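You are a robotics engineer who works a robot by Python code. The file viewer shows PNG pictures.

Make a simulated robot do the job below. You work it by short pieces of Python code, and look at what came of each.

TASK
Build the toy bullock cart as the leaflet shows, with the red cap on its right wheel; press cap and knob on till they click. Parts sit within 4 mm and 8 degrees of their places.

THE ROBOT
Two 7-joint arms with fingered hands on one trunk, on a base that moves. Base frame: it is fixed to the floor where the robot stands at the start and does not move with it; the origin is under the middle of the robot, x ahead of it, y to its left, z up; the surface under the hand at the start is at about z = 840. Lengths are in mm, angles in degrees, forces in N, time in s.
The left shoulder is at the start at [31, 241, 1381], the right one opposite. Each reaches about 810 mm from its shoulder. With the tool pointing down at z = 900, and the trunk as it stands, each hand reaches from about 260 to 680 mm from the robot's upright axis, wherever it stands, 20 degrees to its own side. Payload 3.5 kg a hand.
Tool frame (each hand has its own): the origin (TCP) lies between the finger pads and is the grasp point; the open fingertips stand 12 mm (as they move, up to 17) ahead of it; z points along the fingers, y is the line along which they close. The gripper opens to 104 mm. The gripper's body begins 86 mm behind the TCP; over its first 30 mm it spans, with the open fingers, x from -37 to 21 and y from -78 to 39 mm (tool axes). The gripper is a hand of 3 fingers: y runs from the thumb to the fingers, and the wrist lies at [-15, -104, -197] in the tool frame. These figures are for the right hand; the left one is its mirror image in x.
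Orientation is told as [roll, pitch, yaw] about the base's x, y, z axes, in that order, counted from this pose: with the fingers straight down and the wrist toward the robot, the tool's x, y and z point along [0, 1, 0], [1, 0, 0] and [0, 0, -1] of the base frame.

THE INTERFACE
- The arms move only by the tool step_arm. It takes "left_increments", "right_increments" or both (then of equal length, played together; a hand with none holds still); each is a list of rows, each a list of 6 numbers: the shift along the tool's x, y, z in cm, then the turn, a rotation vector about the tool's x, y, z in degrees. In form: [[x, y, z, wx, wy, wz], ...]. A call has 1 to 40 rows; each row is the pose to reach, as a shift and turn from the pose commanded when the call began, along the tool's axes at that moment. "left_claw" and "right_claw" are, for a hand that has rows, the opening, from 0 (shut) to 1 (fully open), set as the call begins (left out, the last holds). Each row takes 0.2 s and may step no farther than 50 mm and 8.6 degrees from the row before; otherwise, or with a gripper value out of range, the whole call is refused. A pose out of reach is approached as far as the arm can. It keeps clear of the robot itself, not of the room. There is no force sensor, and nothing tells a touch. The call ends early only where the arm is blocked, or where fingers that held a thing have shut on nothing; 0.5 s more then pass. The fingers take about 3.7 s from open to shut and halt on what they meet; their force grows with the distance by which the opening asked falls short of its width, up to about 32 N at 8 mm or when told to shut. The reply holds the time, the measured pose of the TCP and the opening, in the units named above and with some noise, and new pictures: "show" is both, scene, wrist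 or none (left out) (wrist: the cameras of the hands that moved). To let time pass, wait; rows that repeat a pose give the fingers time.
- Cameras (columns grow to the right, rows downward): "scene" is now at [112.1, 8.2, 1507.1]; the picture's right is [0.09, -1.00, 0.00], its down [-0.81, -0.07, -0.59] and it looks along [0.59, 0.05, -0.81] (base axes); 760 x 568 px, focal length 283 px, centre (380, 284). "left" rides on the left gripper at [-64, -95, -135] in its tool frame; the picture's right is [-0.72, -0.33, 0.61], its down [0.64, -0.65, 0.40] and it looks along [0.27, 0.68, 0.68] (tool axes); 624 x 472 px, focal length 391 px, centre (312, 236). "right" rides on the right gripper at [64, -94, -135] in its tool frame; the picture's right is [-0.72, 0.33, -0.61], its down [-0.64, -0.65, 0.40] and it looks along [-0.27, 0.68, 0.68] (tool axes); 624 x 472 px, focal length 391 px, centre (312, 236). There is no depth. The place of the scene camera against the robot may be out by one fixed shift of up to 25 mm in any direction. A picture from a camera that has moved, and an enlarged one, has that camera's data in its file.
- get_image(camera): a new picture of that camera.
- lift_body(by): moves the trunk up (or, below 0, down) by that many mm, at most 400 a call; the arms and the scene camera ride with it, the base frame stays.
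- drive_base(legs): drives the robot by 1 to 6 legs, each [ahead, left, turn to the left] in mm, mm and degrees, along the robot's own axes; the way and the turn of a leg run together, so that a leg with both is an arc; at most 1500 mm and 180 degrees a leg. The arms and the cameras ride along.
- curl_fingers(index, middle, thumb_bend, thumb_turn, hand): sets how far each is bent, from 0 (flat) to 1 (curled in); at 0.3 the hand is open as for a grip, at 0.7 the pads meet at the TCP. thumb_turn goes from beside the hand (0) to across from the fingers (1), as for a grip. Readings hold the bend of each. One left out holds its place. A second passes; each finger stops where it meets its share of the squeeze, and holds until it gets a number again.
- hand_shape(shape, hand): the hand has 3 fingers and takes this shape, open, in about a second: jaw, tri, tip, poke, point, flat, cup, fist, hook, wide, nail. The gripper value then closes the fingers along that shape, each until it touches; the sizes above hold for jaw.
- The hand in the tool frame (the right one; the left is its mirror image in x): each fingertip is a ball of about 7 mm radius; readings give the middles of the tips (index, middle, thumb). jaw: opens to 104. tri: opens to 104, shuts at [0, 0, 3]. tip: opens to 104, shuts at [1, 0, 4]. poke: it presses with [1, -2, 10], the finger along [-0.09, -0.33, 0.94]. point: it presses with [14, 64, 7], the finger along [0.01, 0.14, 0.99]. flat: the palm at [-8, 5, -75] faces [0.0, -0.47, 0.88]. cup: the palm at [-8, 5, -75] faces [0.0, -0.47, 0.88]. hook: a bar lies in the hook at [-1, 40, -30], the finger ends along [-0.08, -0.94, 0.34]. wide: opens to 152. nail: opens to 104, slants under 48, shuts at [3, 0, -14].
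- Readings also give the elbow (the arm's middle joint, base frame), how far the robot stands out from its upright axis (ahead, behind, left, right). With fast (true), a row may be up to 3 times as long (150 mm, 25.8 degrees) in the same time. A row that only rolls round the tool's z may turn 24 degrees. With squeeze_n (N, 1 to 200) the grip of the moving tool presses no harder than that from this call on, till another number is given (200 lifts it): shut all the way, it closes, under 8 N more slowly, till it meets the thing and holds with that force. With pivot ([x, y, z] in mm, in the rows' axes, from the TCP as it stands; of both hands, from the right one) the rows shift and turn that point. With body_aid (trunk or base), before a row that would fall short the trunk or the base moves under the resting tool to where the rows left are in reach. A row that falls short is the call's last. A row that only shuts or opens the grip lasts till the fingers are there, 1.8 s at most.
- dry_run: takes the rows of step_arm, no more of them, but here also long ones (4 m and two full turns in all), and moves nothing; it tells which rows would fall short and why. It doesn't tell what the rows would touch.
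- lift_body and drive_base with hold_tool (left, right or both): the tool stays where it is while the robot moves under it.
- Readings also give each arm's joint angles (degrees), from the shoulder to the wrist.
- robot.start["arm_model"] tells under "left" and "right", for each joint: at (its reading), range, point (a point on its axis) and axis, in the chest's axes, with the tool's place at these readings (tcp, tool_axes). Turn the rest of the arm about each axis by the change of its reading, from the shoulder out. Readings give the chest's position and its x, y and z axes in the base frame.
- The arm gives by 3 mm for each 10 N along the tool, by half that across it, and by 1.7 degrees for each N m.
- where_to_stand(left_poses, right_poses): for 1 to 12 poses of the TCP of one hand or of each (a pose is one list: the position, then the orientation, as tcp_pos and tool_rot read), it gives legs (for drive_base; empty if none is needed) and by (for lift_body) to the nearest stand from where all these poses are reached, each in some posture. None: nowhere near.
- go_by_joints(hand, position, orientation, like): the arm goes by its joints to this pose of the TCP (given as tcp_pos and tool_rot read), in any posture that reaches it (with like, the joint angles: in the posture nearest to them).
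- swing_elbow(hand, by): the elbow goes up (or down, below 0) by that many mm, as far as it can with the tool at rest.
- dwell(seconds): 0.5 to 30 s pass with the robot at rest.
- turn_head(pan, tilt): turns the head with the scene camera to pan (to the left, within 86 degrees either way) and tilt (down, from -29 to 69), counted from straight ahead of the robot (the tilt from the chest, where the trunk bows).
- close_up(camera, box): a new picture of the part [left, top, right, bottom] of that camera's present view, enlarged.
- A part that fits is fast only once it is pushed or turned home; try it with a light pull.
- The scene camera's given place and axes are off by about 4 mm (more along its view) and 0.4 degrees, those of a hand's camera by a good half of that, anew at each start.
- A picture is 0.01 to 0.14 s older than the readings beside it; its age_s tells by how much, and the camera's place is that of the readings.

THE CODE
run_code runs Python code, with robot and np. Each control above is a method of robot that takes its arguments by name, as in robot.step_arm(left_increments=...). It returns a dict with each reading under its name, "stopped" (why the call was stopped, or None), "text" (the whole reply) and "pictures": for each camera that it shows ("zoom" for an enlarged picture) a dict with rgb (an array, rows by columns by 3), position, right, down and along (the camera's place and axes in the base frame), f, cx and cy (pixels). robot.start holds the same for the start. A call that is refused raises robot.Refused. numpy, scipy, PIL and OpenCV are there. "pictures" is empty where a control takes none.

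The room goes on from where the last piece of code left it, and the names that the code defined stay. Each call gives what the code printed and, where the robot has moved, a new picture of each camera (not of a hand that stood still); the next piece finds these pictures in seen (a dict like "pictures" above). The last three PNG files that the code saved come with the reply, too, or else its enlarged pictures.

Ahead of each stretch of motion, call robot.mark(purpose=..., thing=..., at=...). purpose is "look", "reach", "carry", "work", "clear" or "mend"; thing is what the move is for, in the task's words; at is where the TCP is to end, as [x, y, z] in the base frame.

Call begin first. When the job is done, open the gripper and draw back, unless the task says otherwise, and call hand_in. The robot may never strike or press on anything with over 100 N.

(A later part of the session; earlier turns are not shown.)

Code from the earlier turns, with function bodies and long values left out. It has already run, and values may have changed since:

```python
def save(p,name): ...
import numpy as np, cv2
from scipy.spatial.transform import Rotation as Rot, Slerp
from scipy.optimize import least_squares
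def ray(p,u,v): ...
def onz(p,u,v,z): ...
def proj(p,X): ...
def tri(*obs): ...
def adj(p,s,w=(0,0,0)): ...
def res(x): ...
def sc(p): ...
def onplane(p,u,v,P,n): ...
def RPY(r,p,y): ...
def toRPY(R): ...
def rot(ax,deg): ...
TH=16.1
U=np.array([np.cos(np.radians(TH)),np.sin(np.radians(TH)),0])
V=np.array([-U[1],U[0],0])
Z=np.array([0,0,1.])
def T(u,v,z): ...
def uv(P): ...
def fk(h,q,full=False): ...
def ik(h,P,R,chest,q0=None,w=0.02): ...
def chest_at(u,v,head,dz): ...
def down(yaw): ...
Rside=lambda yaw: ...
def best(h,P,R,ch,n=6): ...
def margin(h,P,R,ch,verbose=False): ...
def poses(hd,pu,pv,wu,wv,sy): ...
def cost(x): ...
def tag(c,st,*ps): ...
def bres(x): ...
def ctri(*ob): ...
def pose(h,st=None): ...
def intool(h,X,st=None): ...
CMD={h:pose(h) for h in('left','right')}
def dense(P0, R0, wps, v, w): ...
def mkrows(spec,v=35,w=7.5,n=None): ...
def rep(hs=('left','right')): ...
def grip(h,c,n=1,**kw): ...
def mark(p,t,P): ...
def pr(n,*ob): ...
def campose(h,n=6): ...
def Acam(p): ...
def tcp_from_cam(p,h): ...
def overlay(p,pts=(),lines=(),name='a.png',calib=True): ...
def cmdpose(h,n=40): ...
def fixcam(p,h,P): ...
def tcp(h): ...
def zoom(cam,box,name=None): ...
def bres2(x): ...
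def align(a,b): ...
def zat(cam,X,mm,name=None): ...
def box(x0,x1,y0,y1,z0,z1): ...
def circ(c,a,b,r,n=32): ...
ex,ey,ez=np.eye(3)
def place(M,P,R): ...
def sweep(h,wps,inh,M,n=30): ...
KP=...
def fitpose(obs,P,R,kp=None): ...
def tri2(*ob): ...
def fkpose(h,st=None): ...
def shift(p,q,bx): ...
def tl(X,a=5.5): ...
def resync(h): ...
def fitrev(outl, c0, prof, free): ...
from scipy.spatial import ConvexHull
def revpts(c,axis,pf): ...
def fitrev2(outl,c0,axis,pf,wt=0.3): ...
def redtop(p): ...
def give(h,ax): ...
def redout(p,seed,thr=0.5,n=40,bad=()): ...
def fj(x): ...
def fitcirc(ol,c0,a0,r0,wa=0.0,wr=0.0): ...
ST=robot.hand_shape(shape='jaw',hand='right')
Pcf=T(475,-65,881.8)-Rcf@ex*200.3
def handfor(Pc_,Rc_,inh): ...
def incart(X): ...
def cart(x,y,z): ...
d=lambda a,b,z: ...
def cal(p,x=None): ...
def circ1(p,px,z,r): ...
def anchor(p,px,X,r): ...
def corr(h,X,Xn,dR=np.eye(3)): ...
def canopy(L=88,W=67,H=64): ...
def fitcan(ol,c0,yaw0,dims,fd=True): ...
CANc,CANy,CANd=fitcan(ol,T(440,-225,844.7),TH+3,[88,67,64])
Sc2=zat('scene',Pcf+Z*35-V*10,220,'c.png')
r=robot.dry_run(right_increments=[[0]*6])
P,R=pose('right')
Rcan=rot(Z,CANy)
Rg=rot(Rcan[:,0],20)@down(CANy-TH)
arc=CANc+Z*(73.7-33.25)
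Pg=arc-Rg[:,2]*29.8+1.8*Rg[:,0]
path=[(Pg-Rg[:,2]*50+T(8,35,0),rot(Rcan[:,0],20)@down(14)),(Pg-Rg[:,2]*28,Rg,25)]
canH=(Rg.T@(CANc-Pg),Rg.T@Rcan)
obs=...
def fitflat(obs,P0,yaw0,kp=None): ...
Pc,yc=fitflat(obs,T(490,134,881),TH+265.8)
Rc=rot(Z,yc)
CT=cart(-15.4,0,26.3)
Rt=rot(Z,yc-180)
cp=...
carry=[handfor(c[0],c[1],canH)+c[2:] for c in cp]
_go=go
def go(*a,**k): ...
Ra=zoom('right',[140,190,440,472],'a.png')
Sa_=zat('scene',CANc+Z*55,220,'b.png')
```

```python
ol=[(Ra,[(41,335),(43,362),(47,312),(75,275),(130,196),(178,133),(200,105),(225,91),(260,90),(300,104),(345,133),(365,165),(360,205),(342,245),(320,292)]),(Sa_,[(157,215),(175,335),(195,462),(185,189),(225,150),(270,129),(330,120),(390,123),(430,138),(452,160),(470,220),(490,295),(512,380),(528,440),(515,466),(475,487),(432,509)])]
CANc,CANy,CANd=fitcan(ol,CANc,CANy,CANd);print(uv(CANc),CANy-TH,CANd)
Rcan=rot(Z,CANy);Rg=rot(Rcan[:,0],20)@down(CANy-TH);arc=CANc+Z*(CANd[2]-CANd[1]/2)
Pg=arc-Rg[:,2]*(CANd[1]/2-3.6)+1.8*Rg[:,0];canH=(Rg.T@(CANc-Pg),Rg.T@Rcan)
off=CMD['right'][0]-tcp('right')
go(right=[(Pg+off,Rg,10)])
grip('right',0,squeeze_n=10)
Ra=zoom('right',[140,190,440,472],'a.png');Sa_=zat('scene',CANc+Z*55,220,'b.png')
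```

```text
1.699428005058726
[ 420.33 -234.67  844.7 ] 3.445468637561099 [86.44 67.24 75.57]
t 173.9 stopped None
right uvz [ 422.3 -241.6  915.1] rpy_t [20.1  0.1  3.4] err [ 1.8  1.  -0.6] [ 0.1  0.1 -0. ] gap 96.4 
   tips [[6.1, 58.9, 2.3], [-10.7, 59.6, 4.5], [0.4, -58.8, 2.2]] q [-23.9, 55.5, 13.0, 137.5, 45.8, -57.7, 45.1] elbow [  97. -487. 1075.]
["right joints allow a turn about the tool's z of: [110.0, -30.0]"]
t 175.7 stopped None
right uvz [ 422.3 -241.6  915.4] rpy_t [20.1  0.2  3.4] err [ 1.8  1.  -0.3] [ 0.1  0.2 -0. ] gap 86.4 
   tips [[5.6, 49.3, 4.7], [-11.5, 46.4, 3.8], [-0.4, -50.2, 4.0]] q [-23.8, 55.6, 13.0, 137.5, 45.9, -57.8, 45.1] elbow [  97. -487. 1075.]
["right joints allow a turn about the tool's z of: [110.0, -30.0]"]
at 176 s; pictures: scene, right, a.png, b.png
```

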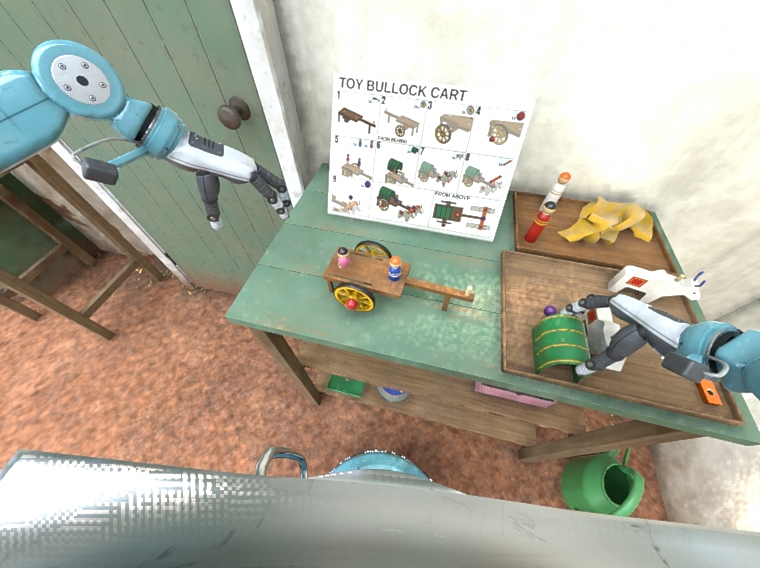

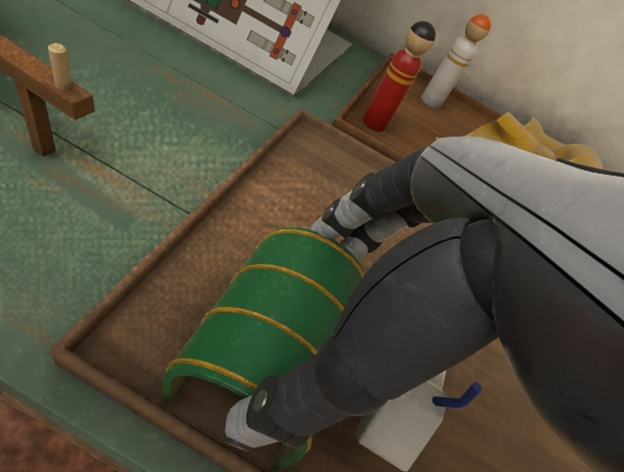

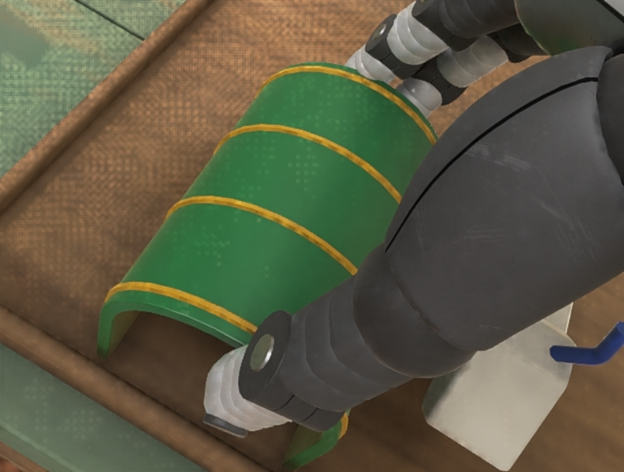

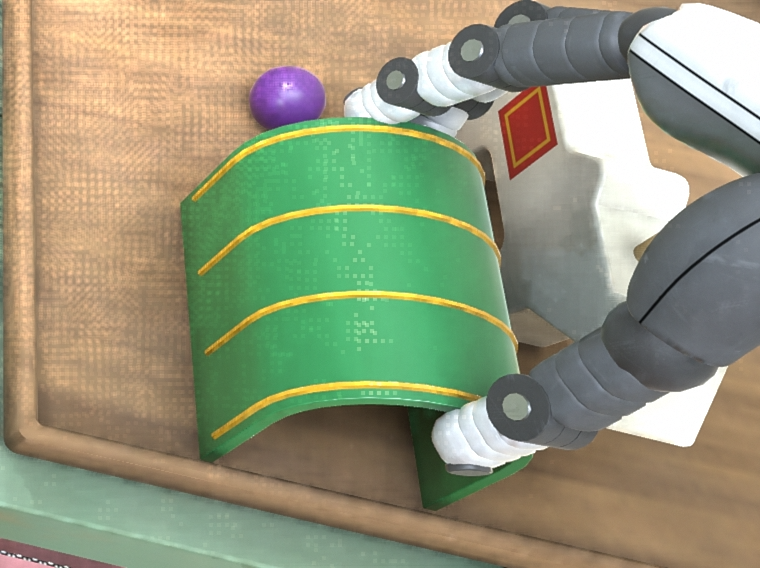

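```python
RaG=Ra;mark('carry','canopy',CT+Z*66)
P,R=CMD['right'];go(right=[(P+T(2,4,22),R,9)])
Ra=zoom('right',[140,190,440,472],'a.png');Sa_=zat('scene',CANc+Z*75,220,'b.png');print(shift(RaG,Ra,[100,270,200,330]))
```

```text
t 177.0 stopped None
right uvz [ 422.8 -237.3  937. ] rpy_t [20.1  0.1  3.4] err [ 0.3  1.3 -0.7] [ 0.1  0.1 -0. ] gap 85.8 
   tips [[5.6, 49.3, 4.7], [-11.6, 44.8, 4.2], [-0.4, -50.2, 4.0]] q [-22.1, 57.4, 15.0, 139.8, 48.3, -61.0, 47.3] elbow [ 103. -489. 1079.]
["right joints allow a turn about the tool's z of: [110.0, -220.0]"]
(array([14, 11]), 0.91)
at 177 s; pictures: scene, right, a.png, b.png
```

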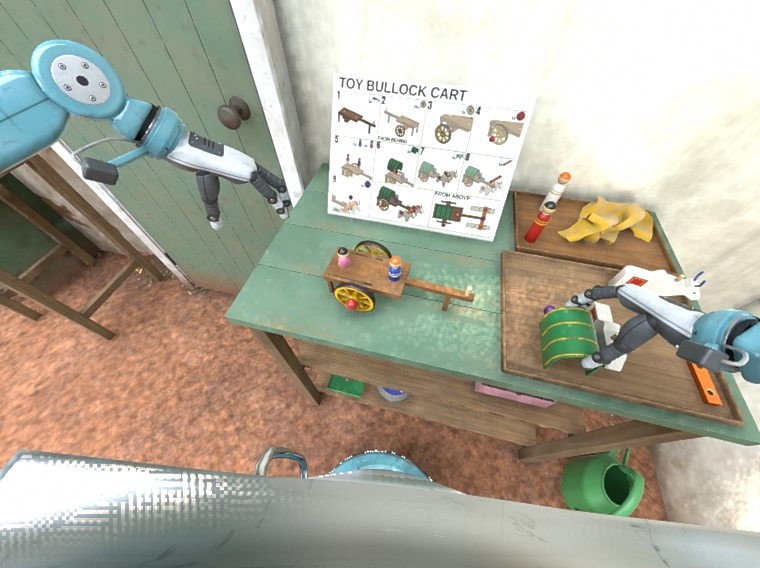

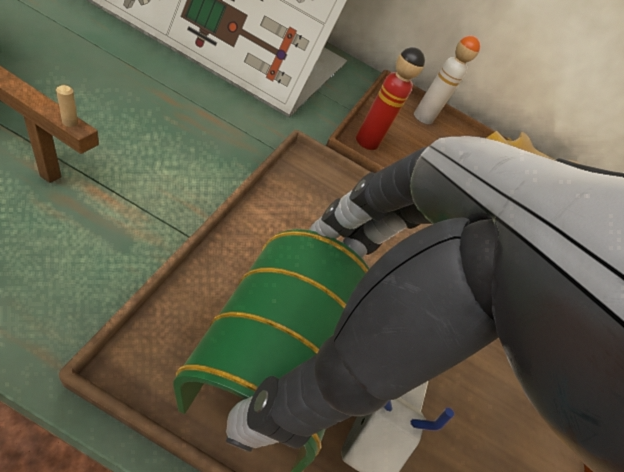

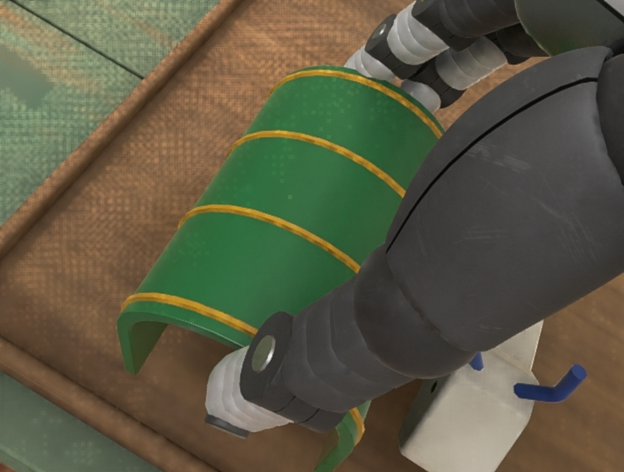

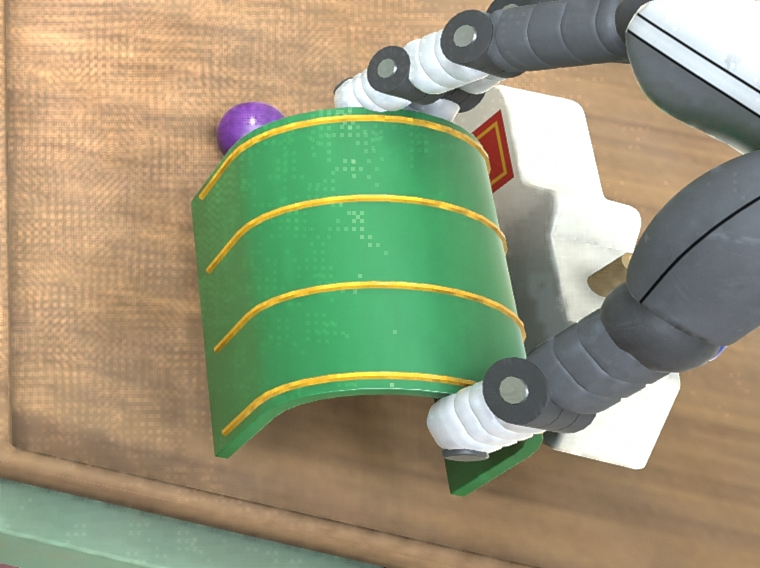

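```python
CL,CW,CH=87,66.8,75.3
def fitcan6(ol,pts,P,R):
    cams=[cal(p) for p,_ in ol];M=np.concatenate(canopy(CL,CW,CH));rs=[(ray(cal(p),u,v),np.array(k,float)*[CL/2,CW/2,1]) for k,p,u,v in pts]
    def f(x):
        Rr=Rot.from_rotvec(x[3:]/50).as_matrix()@R;X=M@Rr.T+P+x[:3];out=[]
        for q,(_,px) in zip(cams,ol):
            H=ConvexHull(proj(q,X)).equations;out+=list(0.6*(np.array(px)@H[:,:2].T+H[:,2]).max(1)*((P-q['position'])@q['along'])/q['f'])
        for (o,d),m in rs: Y=P+x[:3]+Rr@m-o;out+=list(Y-d*(Y@d))
        return np.array(out)
    s=least_squares(f,np.zeros(6),loss='soft_l1');print('res',np.abs(s.fun).max().round(2));return P+s.x[:3],Rot.from_rotvec(s.x[3:]/50).as_matrix()@R
def eul(R): return Rot.from_matrix(rot(Z,-TH)@R).as_euler('xyz',degrees=True).round(1)
ol=[(Ra,[(117,322),(126,364),(150,268),(205,187),(252,120),(295,74),(325,66),(365,76),(410,99)]),(Sa_,[(204,330),(225,157),(265,125),(330,109),(400,109),(450,121),(480,146),(497,210),(515,292),(525,355),(540,447),(500,475)])]
Pn,Rn=fitcan6(ol,[((-1,1,0),Sa_,217,457),((-1,1,0),Ra,129,372),((-1,-1,0),Sa_,462,496),((1,1,0),Sa_,191,204)],CANc+Z*22,Rcan);print(uv(Pn),eul(Rn))
P,R=CMD['right'];canH=(R.T@(Pn-P),R.T@Rn);RaG=Ra
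cp=[(CANc+T(18,32,48),rot(Z,CANy+16)@rot(ex,-4)),(CANc+T(42,85,117),rot(Z,CANy+48)),(CT+T(0,-110,74),rot(Z,yc-185)),(CT+Z*66,Rt),(CT+Z*14,Rt,16)]
carry=[handfor(c[0],c[1],canH)+c[2:] for c in cp]
r=go(right=carry,v=28,w=6,dry=True)
assert 'every row' in r['text']
mark('carry','canopy',carry[-1][0]-Z*20)
go(right=carry,v=28,w=6)
Ra=zoom('right',[140,190,440,472]);print(shift(RaG,Ra,[120,280,210,340]))
Ra=zoom('right',[110,190,410,472],'a.png');Sa_=zat('scene',CT+Z*35,170,'b.png');La=zat('left',CT+Z*35,170,'c.png')
```

```text
res 1.33
[ 426.46 -244.55  867.5 ] [-8.1 -3.3  0.9]
24 rows: every row is in reach
right fingertips at the last pose, as now bent (base frame): [[416.0, 326.0, 989.0], [431.0, 325.0, 981.0], [446.0, 231.0, 991.0]]
t 182.2 stopped None
right uvz [495.9 148.6 993.1] rpy_t [28.4  3.  88.4] err [1.5 0.7 1.3] [-0.   0.1 -0.3] gap 82.7 
   tips [[5.6, 49.3, 4.7], [-11.3, 44.2, 4.1], [-0.5, -49.6, 2.7]] q [81.2, -3.6, -68.9, 41.8, 104.9, -80.4, -30.9] elbow [ 403. -146. 1162.]
["right joints allow a turn about the tool's z of: [110.0, -10.0]"]
(array([7, 1]), 0.81)
at 182 s; pictures: scene, right, a.png, b.png, c.png
```

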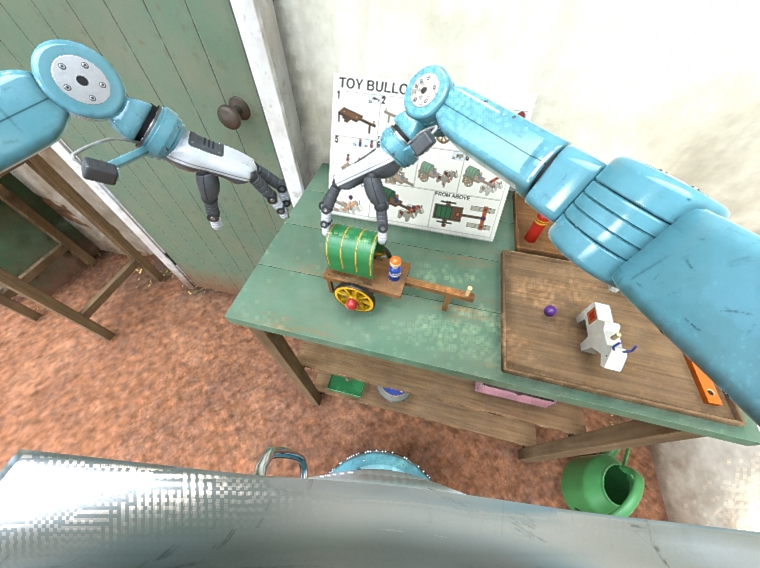

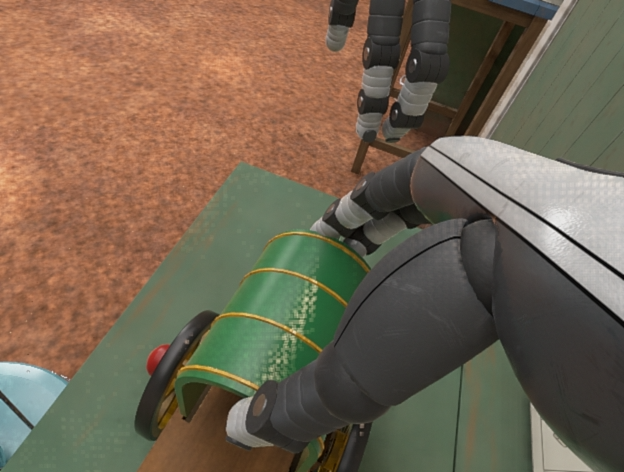

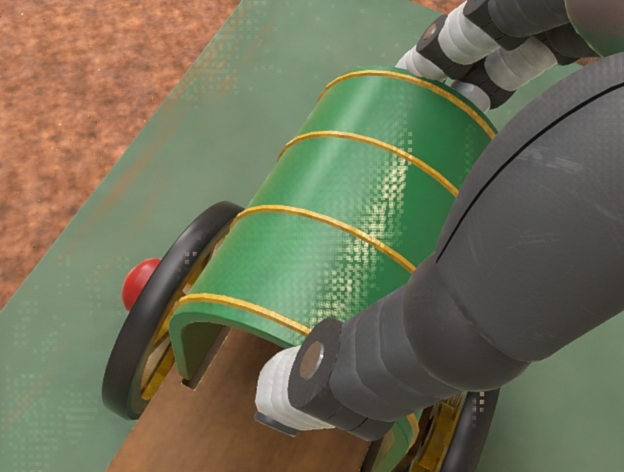

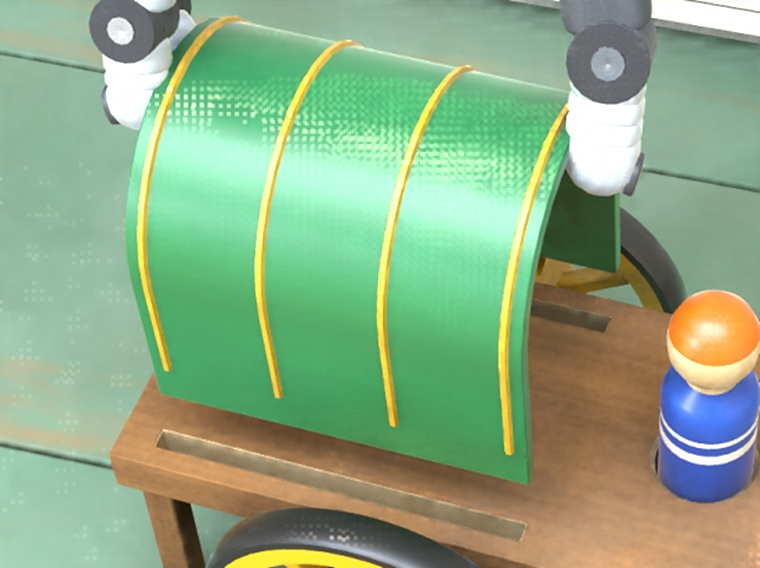

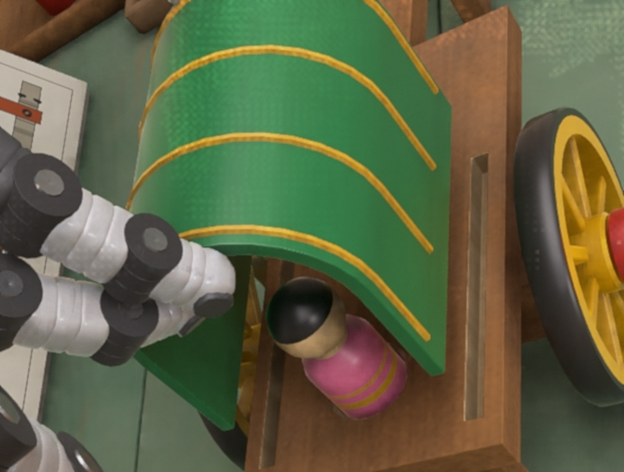

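```python
def anchorp(p,prs):
    p.pop('bias',None);q=cal(p);A=np.zeros((3,3));b=np.zeros(3)
    for X,u,v in prs:
        o,d=ray(q,u,v);M=np.eye(3)-np.outer(d,d);A+=M;b+=M@(X-o)
    p['bias']=np.linalg.solve(A+0.02*np.eye(3),b);q=cal(p)
    print(p['cam'],'bias',uv(p['bias']).round(1),[round(float(np.linalg.norm(np.cross(X-ray(q,u,v)[0],ray(q,u,v)[1]))),1) for X,u,v in prs])
sRr,sRf,sLf,sLfi,sLri=cart(-60.4,-34.3,26.3),cart(29.2,-34.3,26.3),cart(29.3,34.3,26.3),cart(29.3,29.5,26.3),cart(-60.3,29.5,26.3)
anchorp(Sa_,[(sRr,155,446),(sRf,520,541),(sLf,611,317),(sLfi,606,331)]);anchorp(La,[(sRr,483,417),(sRf,488,153),(sLri,275,466),(cart(85.5,-39.3,26.3),506,6)]);anchorp(Ra,[(cart(29.2,-29.5,26.3),193,389)])
for n,ob in dict(rear=[(Sa_,160,392),(La,444,373)],front=[(Sa_,529,484),(La,451,101),(Ra,184,380)]).items():
    X,e=ctri(*ob);print(n,incart(X),e)
Pn,Rn=fitcan6([],[((1,1,0),Sa_,160,392),((1,1,0),La,444,373),((-1,1,0),Sa_,529,484),((-1,1,0),La,451,101),((-1,1,0),Ra,184,380),((-1,-0.91,0),Sa_,616,272),((1,-1,0),La,225,430)],CT+Z*14,Rt)
print(incart(Pn),Rot.from_matrix(Rt.T@Rn).as_rotvec(degrees=True))
overlay(La,[],place(canopy(CL,CW,CH),Pn,Rn),'a.png')
```

```text
scene bias [-0.7 -0.7  0.2] [0.5, 0.4, 0.2, 0.4]
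left bias [ 0.6 -1.9  0.7] [0.3, 0.2, 0.1, 0.3]
right bias [-0.1 -2.1 -0.4] [0.0]
rear [-57.06 -31.72  44.18] [0.2, 0.2]
front [ 31.55 -31.28  45.71] [1.3, 1.4, 1.7]
res 2.28
[-12.66   1.73  45.03] [-0.13  1.26 -0.14]
at 182 s; pictures: a.png
```

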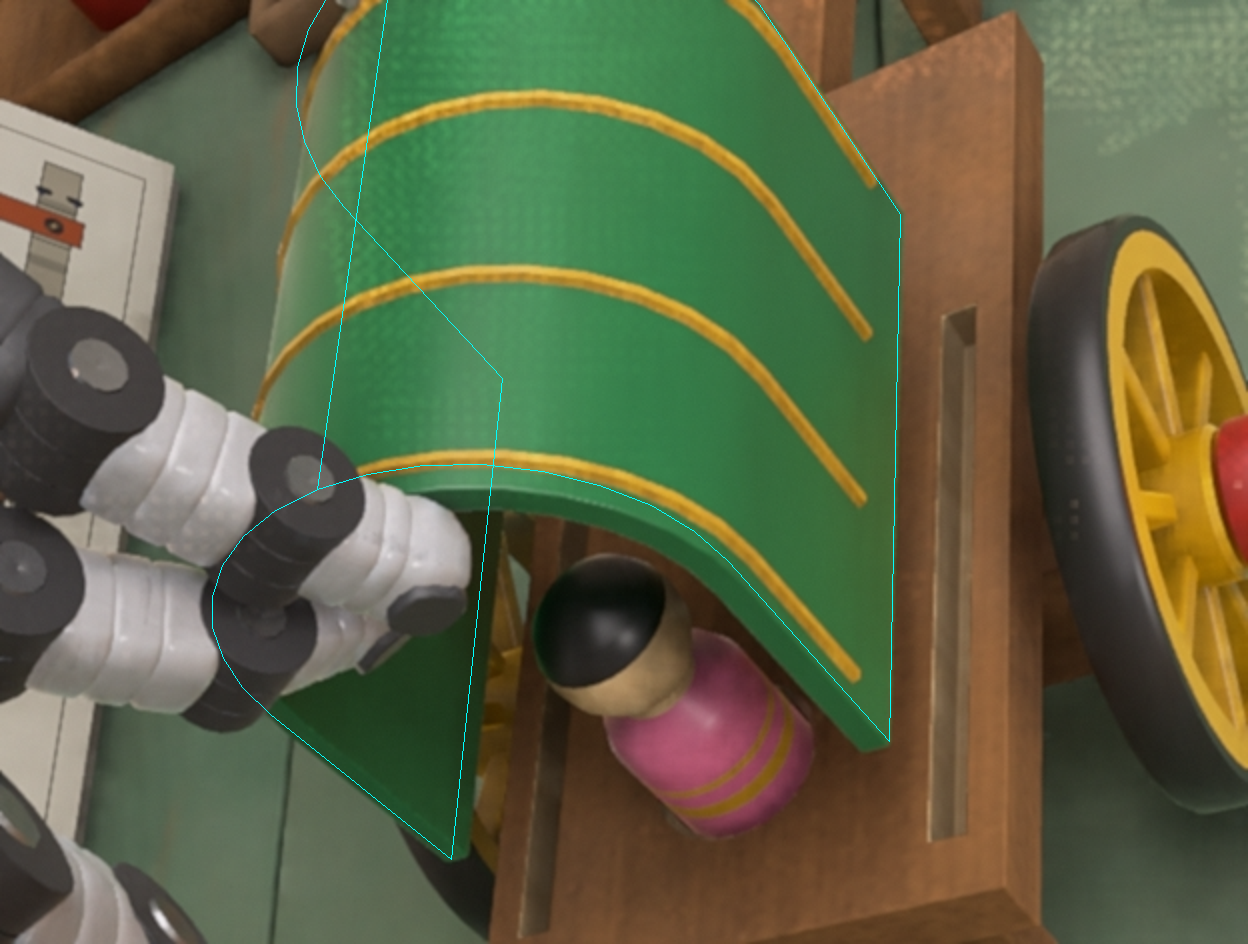

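```python
CL=88;CT=cart(-15.55,0,26.3)
P1,R1=corr('right',Pn,CT+Z*3.5,Rt@Rn.T)
go(right=[(P1+Z*8,R1,6),(P1,R1,4)])
Sa_=zat('scene',CT+Z*5,130,'a.png');La=zat('left',CT+Z*3,140,'b.png');Ra=zat('right',cart(29,-31,28),50,'c.png')
```

```text
t 183.8 stopped None
right uvz [495.8 149.5 976.8] rpy_t [28.7  1.7 88.5] err [ 2.9 -0.   0.2] [-0.   0.4 -0.3] gap 82.7 
   tips [[5.6, 49.3, 4.7], [-11.3, 44.2, 4.1], [-0.5, -49.6, 2.7]] q [83.2, -2.7, -79.2, 40.8, 115.9, -75.4, -34.7] elbow [ 404. -148. 1166.]
["right joints allow a turn about the tool's z of: [110.0, -10.0]"]
at 184 s; pictures: scene, right, a.png, b.png, c.png
```

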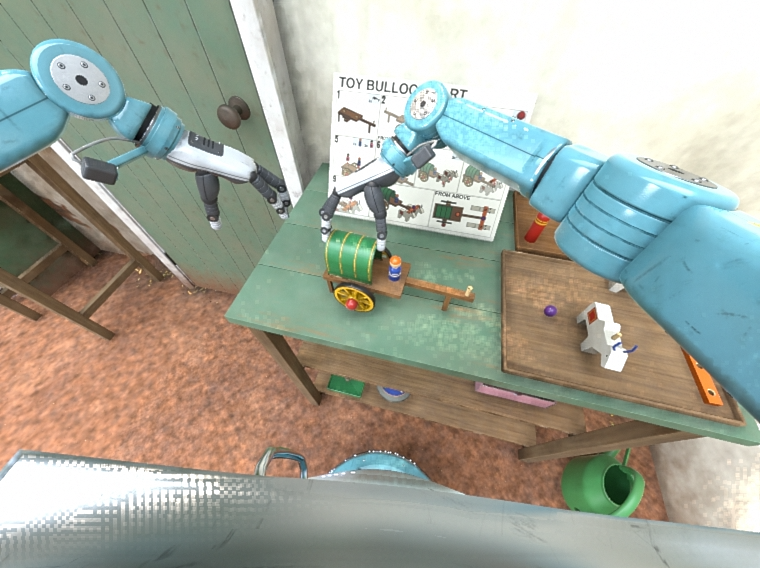

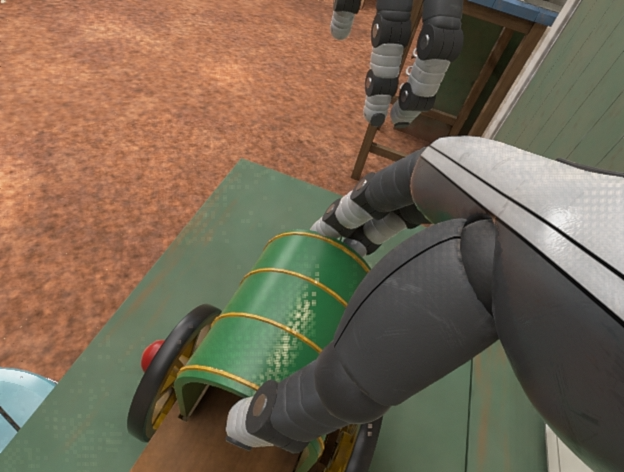

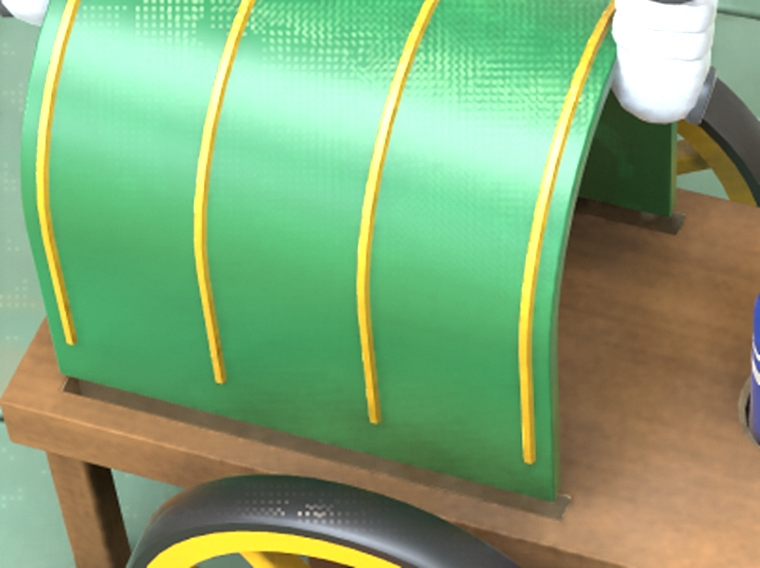

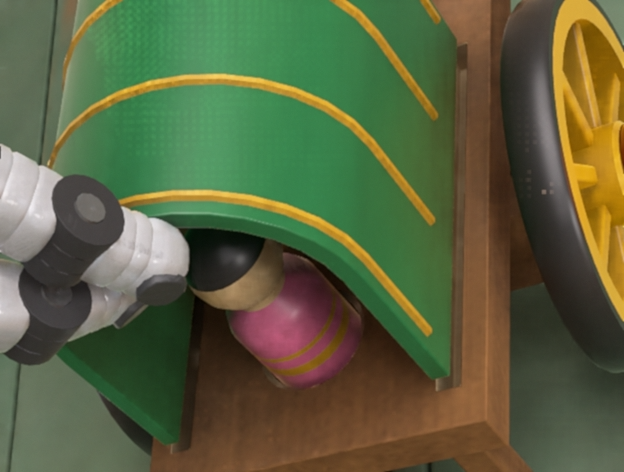

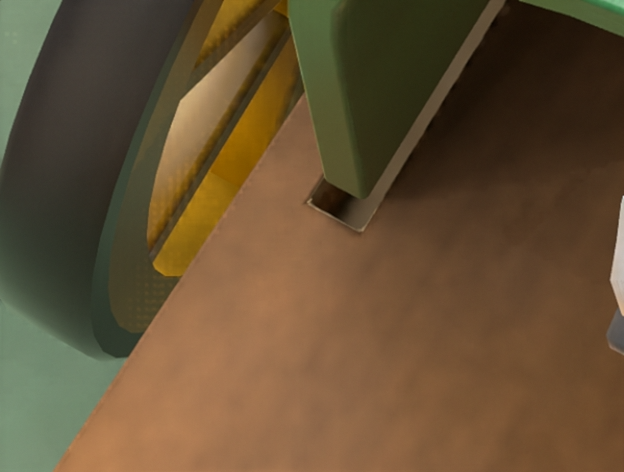

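```python
anchorp(Sa_,[(sRr,60,392),(sRf,561,520),(sLf,686,214),(sLfi,677,234)]);anchorp(La,[(sRr,461,387),(sRf,468,43),(sLri,190,449)]);anchorp(Ra,[(sRf,305,203),(cart(29.2,-29.5,26.3),362,234)])
for n,ob in dict(rear=[(Sa_,63,374),(La,450,375)],front=[(Sa_,555,501),(La,457,45),(Ra,325,180)]).items():
    X,e=ctri(*ob);print(n,incart(X),e)
Pn,Rn=fitcan6([],[((1,1,0),Sa_,63,374),((1,1,0),La,450,375),((-1,1,0),Sa_,555,501),((-1,1,0),La,457,45),((-1,1,0),Ra,325,180),((-1,.91,0),Ra,362,199),((-1,-0.91,0),Sa_,671,218),((1,-1,0),La,164,446),((1,-.91,0),La,177,444),((1,.91,0),La,434,380)],CT+Z*3,Rt)
print(incart(Pn),Rot.from_matrix(Rt.T@Rn).as_rotvec(degrees=True))
```

```text
scene bias [-0.1 -0.6 -0.2] [0.6, 0.2, 0.3, 0.3]
left bias [ 0.4 -2.   0.3] [0.4, 0.3, 0.4]
right bias [-0.3 -1.4 -0.6] [0.3, 0.3]
rear [-59.56 -33.28  29.51] [0.0, 0.0]
front [ 27.43 -33.21  28.97] [0.4, 0.3, 0.4]
res 0.71
[-16.29   0.19  29.66] [-0.46 -0.67  0.05]
at 184 s; pictures: none, as the robot has not moved
```

```python
Rh=zoom('right',[110,190,410,472]);P,R=CMD['right'];P1=P+Rc@np.array([0.6,-0.1,0]);g0=give('right',Z)
mark('carry','canopy',P1-Z*9)
go(right=[(P1-Z*1.5,R,2),(P1-Z*8.5,R,2.2)])
Ra=zoom('right',[110,190,410,472],'c.png');print(shift(Rh,Ra,[170,280,260,340]),g0,give('right',Z))
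Sa_=zat('scene',CT+Z*5,130,'a.png');La=zat('left',CT+Z*3,140,'b.png')
```

```text
t 185.0 stopped None
right uvz [493.5 149.9 968.9] rpy_t [28.7  1.7 88.5] err [0.7 1.  0.8] [-0.   0.4 -0.3] gap 82.5 
   tips [[5.6, 49.3, 4.7], [-11.3, 44.2, 4.1], [-0.5, -49.6, 2.7]] q [83.4, -2.6, -82.8, 40.5, 119.3, -73.7, -36.2] elbow [ 402. -149. 1164.]
["right joints allow a turn about the tool's z of: [110.0, -10.0]"]
(array([3, 2]), 0.95) 0.6 0.4
at 185 s; pictures: scene, right, c.png, a.png, b.png
```

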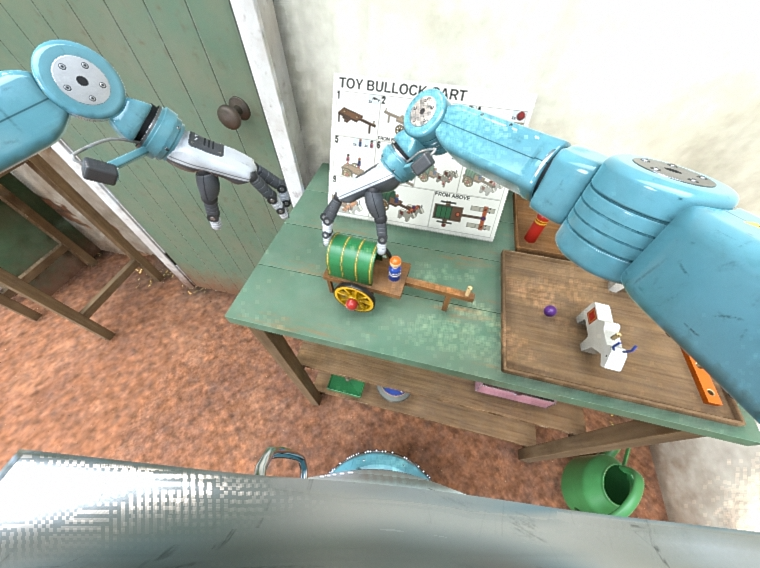

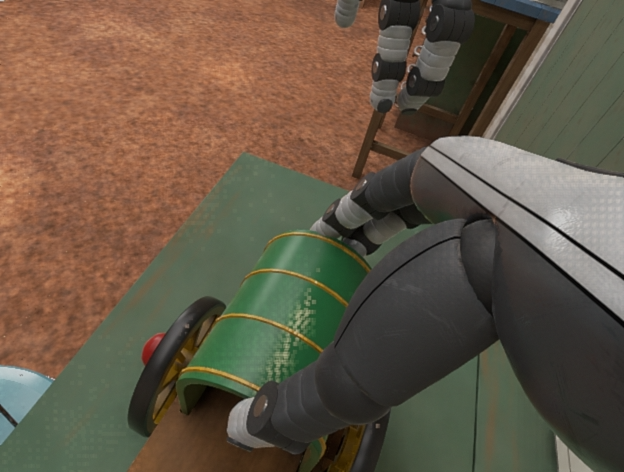

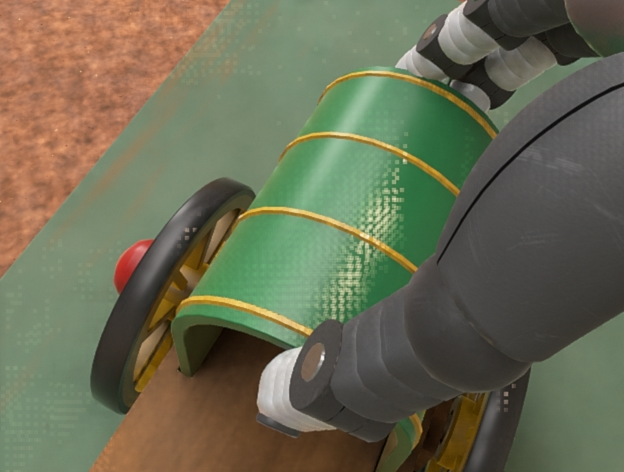

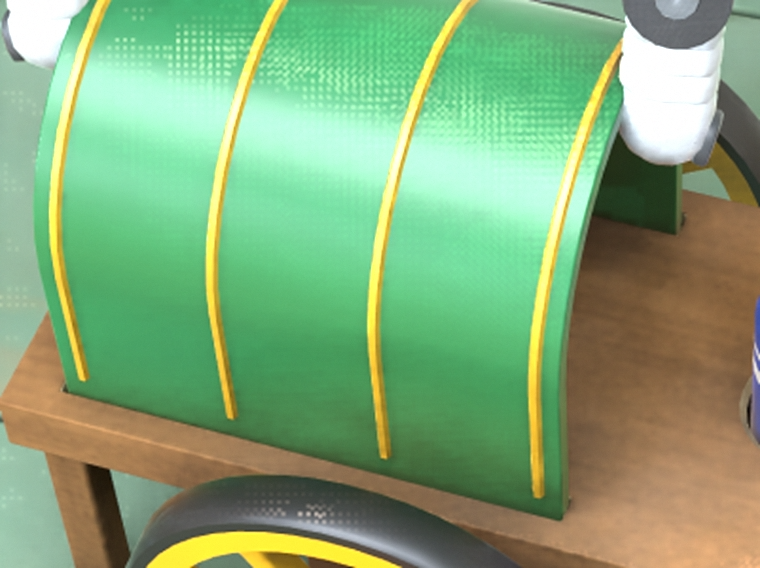

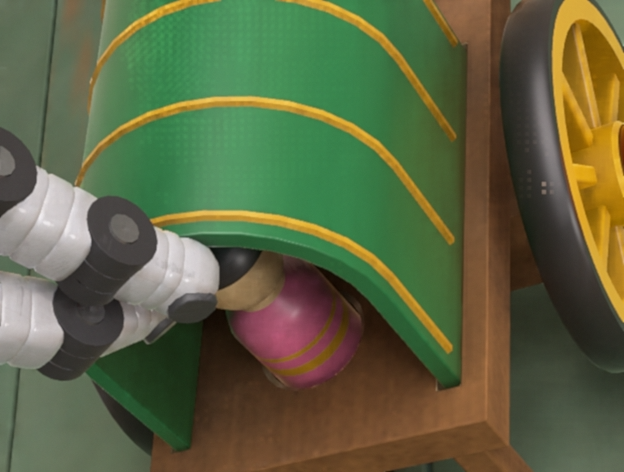

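```python
go(right=[(P1-Z*10.3,R,2)])
P,R=CMD['right'];mark('clear','canopy',P-R[:,2]*35)
grip('right',0.97)
go(right=[(P-R[:,2]*14+Z*20,R,14)])
resync('right')
Sa_=zat('scene',CT+Z*5,130,'a.png');La=zat('left',CT+Z*3,140,'b.png');Sp=zat('scene',cart(180,0,30),130,'c.png')
Bo=T(438.7,-302.05,844.7);RBo=rot(Z,TH+178.1)
Rg=rot(RBo[:,1],15)@down(88.1);print(uv(Rg[:,2]))
Pg=Bo+RBo@np.array([-23,0,59.5])-Rg@np.array([-2,0,3.5]);bH=(Rg.T@(Bo-Pg),Rg.T@RBo)
BT=cart(200.3,46,-41)
reach=[(T(480,60,1005),rot(V,15)@down(88)),(Pg+T(0,50,85),Rg),(Pg-Rg[:,2]*42,Rg,25)]
cp=[(Bo+Z*30,RBo,12),(Bo+T(50,60,45),rot(Z,TH+205)),(BT+T(15,-60,42),rot(Z,yc-12)),(BT+T(8,0,25),Rc),(BT+Z*8,Rc,10)]
carry=[handfor(c[0],c[1],bH)+c[2:] for c in cp]
go(right=reach+[(Pg,Rg)]+carry+[handfor(BT,Rc,bH)],v=48,w=8.4,dry=True);
```

```text
t 185.4 stopped None
right uvz [493.5 149.6 966.8] rpy_t [28.7  1.7 88.5] err [0.8 0.7 0.5] [-0.   0.4 -0.3] gap 82.5 
   tips [[5.6, 49.3, 4.7], [-11.3, 44.2, 4.1], [-0.5, -49.6, 2.7]] q [83.3, -2.6, -82.8, 40.3, 119.2, -73.7, -36.3] elbow [ 402. -146. 1168.]
["right joints allow a turn about the tool's z of: [110.0, -10.0]"]
t 187.2 stopped None
right uvz [493.5 149.6 966.8] rpy_t [28.7  1.7 88.5] err [0.8 0.7 0.5] [-0.   0.4 -0.3] gap 95.8 
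   tips [[6.3, 57.5, 2.7], [-11.0, 57.0, 3.5], [0.3, -58.3, 1.8]] q [83.3, -2.7, -82.8, 40.2, 119.2, -73.7, -36.3] elbow [ 402. -146. 1168.]
["right joints allow a turn about the tool's z of: [110.0, -10.0]"]
t 188.3 stopped None
right uvz [500.5 150.4 999.3] rpy_t [28.6  1.7 88.5] err [1.1 1.2 0.7] [-0.   0.3 -0.3] gap 95.8 
   tips [[6.3, 57.5, 2.7], [-11.0, 57.0, 3.5], [0.3, -58.3, 1.8]] q [86.3, -3.3, -81.0, 38.9, 119.4, -76.7, -34.9] elbow [ 407. -144. 1182.]
["right joints allow a turn about the tool's z of: [110.0, -10.0]"]
[ 0.26 -0.01 -0.97]
29 rows: every row is in reach
right fingertips at the last pose, as now bent (base frame): [[461.0, 80.0, 898.0], [458.0, 96.0, 901.0], [573.0, 109.0, 901.0]]
at 188 s; pictures: scene, right, a.png, b.png, c.png
```

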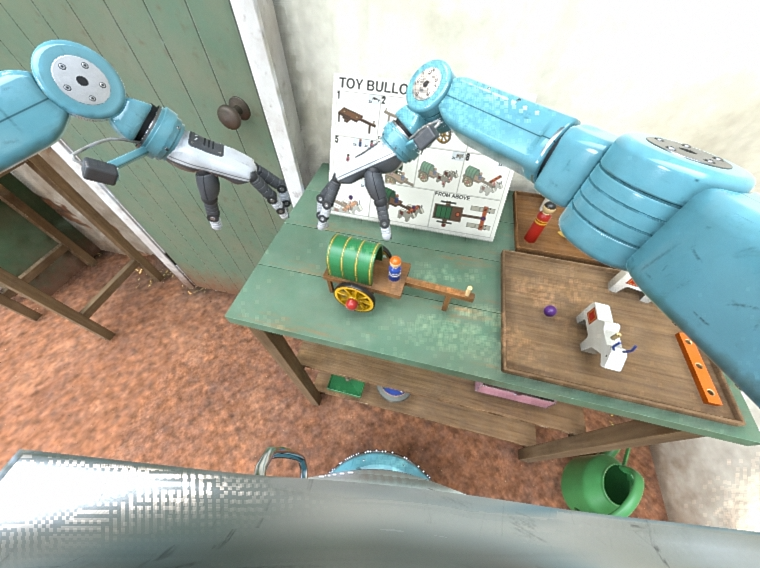

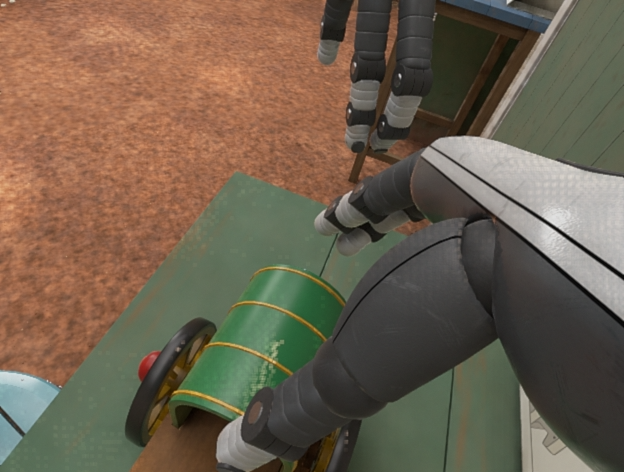

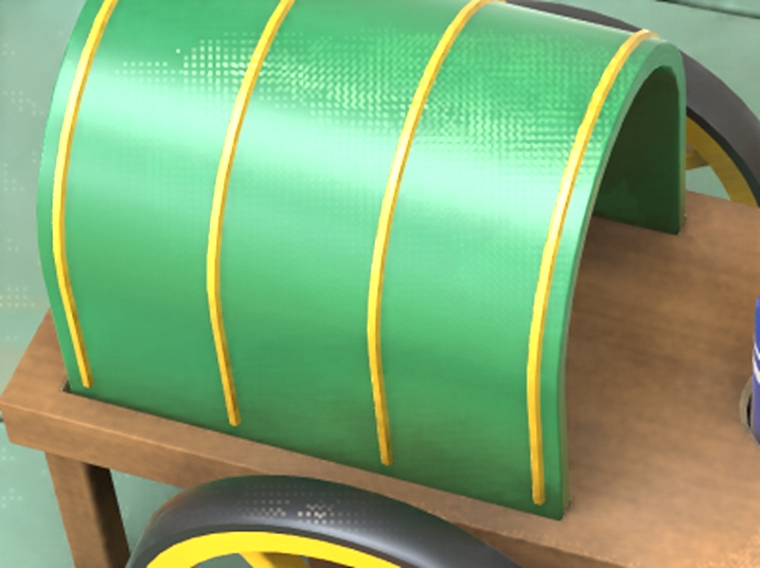

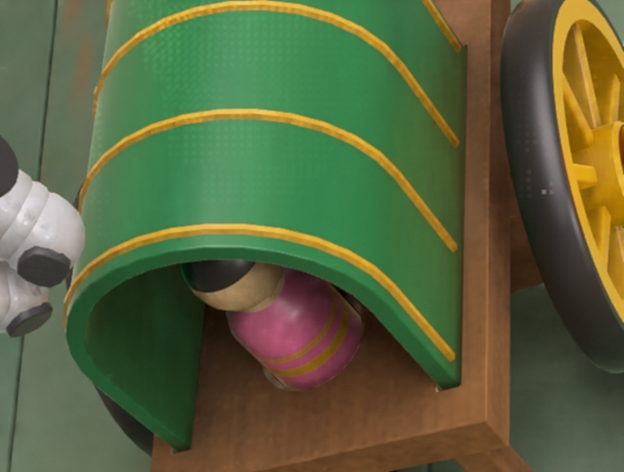

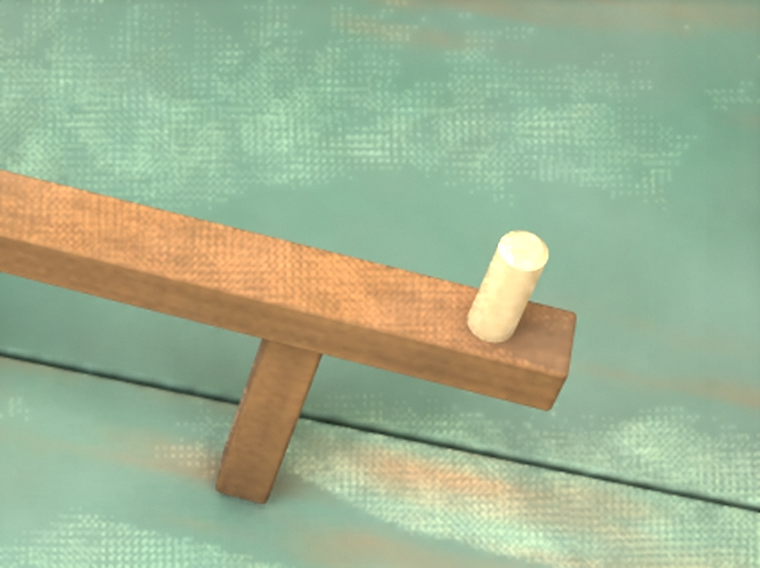

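```python
print('peg',uv(onz(cal(Sp),523,249,930.3)),uv(onz(cal(Sp),492,321,907.3)),uv(cart(200.3,0,26.3)))
mark('reach','bullock',Pg)
go(right=reach,rc=0.36)
Ra=zoom('right',[60,170,420,472],'a.png');Sa_=zat('scene',Bo+Z*55+U*15,200,'b.png')
```

```text
peg [474.25 -65.97 930.3 ] [475.33 -66.68 907.3 ] [474.34 -67.1  907.3 ]
t 192.0 stopped None
right uvz [ 448.7 -302.8  947.1] rpy_t [-14.8   0.   88.1] err [ 0.7 -0.5 -0.5] [0.  0.2 0. ] gap 38.2 
   tips [[5.5, 25.9, 3.5], [-11.7, 26.1, 3.4], [-0.3, -27.4, 4.1]] q [71.8, 92.6, -84.2, 116.7, 115.0, -44.2, -78.0] elbow [ 174. -527. 1226.]
["right joints allow a turn about the tool's z of: [30.0, -160.0]"]
at 192 s; pictures: scene, right, a.png, b.png
```

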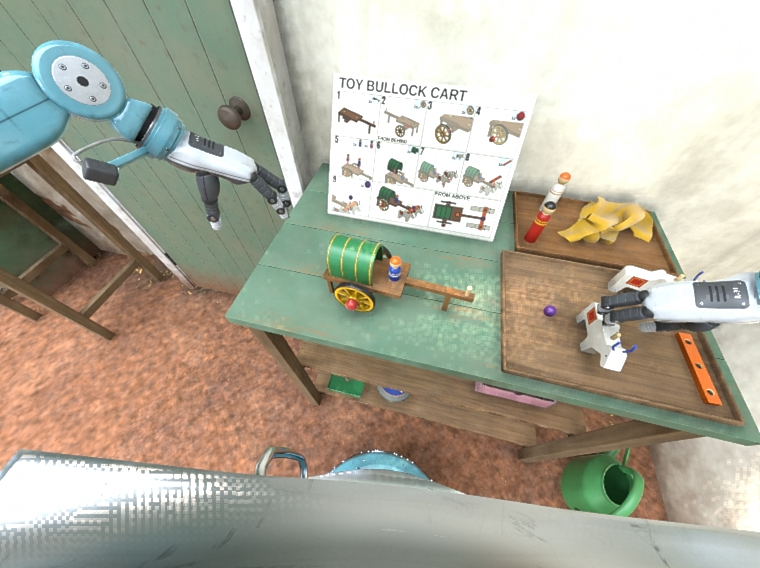

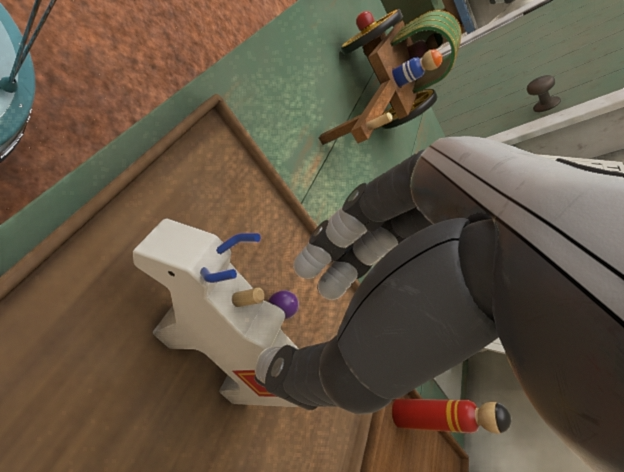

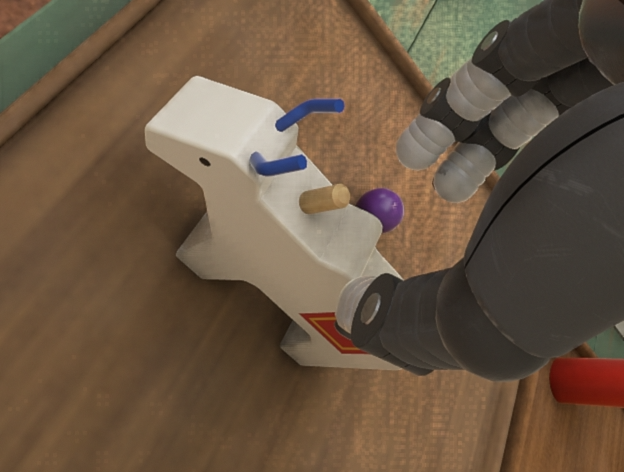

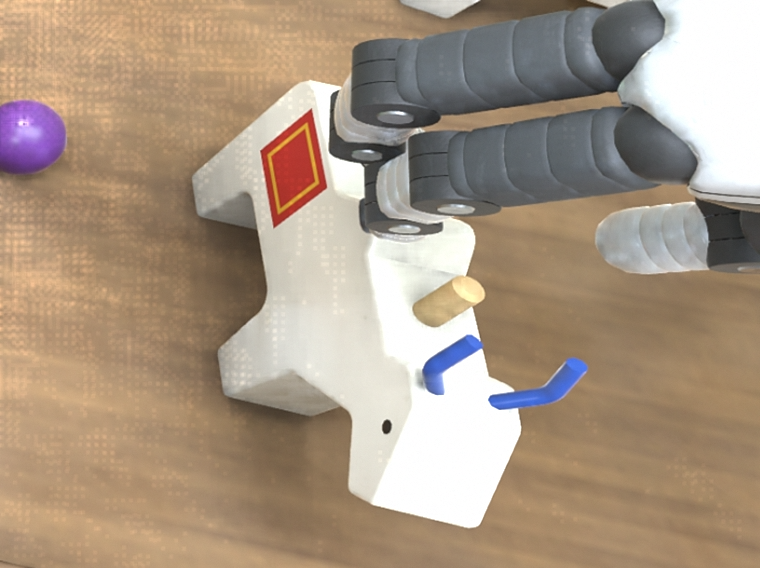

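```python
BK={}
for n,a,b in[('peg',(342,196),(469,290)),('hornL',(303,162),(576,366)),('hornR',(341,106),(473,342)),('noseL',(145,128),(477,528)),('noseR',(195,75),(370,504)),('footFL',(176,255),(310,416))]:
    X,e=ctri((Ra,*a),(Sa_,*b));BK[n]=RBo.T@(X-Bo);print(n,BK[n].round(1),e)
for n,p,a in[('footFR',Sa_,(225,396)),('footFRb',Sa_,(218,352)),('footRR',Sa_,(192,179)),('footRRf',Sa_,(197,215)),('footRL',Ra,(301,365)),('footRLf',Ra,(280,346)),('footFLb',Ra,(203,279))]: print(n,(RBo.T@(onz(cal(p),*a,844.7)-Bo)).round(1))
off=CMD['right'][0]-tcp('right')
go(right=[(Pg+off-Rg[:,2]*20,Rg,14),(Pg+off,Rg,9)])
grip('right',0,squeeze_n=14)
Ra=zoom('right',[60,170,420,472],'a.png');Sa_=zat('scene',Bo+Z*55+U*15,200,'b.png')
```

```text
peg [ 0.4 -0.3 83.8] [0.3, 0.3]
hornL [23.3 10.4 95.7] [0.3, 0.3]
hornR [ 23.  -11.5  95.8] [0.4, 0.4]
noseL [48.  11.1 53.8] [0.3, 0.3]
noseR [ 48.  -12.7  53.3] [0.4, 0.4]
footFL [-2.3 10.7  2.4] [0.4, 0.4]
footFR [ -3.3 -10.2   0. ]
footFRb [-17.2 -10.3   0. ]
footRR [-75.8 -10.2   0. ]
footRRf [-63.  -10.4   0. ]
footRL [-77.   10.2   0. ]
footRLf [-63.2   9.9   0. ]
footFLb [-18.    9.8   0. ]
t 193.4 stopped None
right uvz [ 459.1 -300.9  908. ] rpy_t [-14.8   0.   88.1] err [ 2.3 -0.1 -0.1] [0.  0.2 0. ] gap 38.2 
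   tips [[5.5, 25.9, 3.5], [-11.7, 26.1, 3.4], [-0.3, -27.4, 4.1]] q [68.1, 88.1, -86.6, 112.3, 114.7, -39.3, -81.4] elbow [ 192. -525. 1214.]
["right joints allow a turn about the tool's z of: [20.0, -180.0]"]
t 195.0 stopped None
right uvz [ 459.  -300.9  908. ] rpy_t [-14.8   0.   88.1] err [ 2.2 -0.1 -0.1] [0.  0.2 0. ] gap 19.5 
   tips [[6.2, 15.3, 3.6], [-10.7, 14.6, 4.2], [0.1, -18.3, 2.4]] q [68.1, 88.2, -86.7, 112.3, 114.6, -39.3, -81.3] elbow [ 192. -525. 1214.]
["right joints allow a turn about the tool's z of: [20.0, -180.0]"]
at 195 s; pictures: scene, right, a.png, b.png
```

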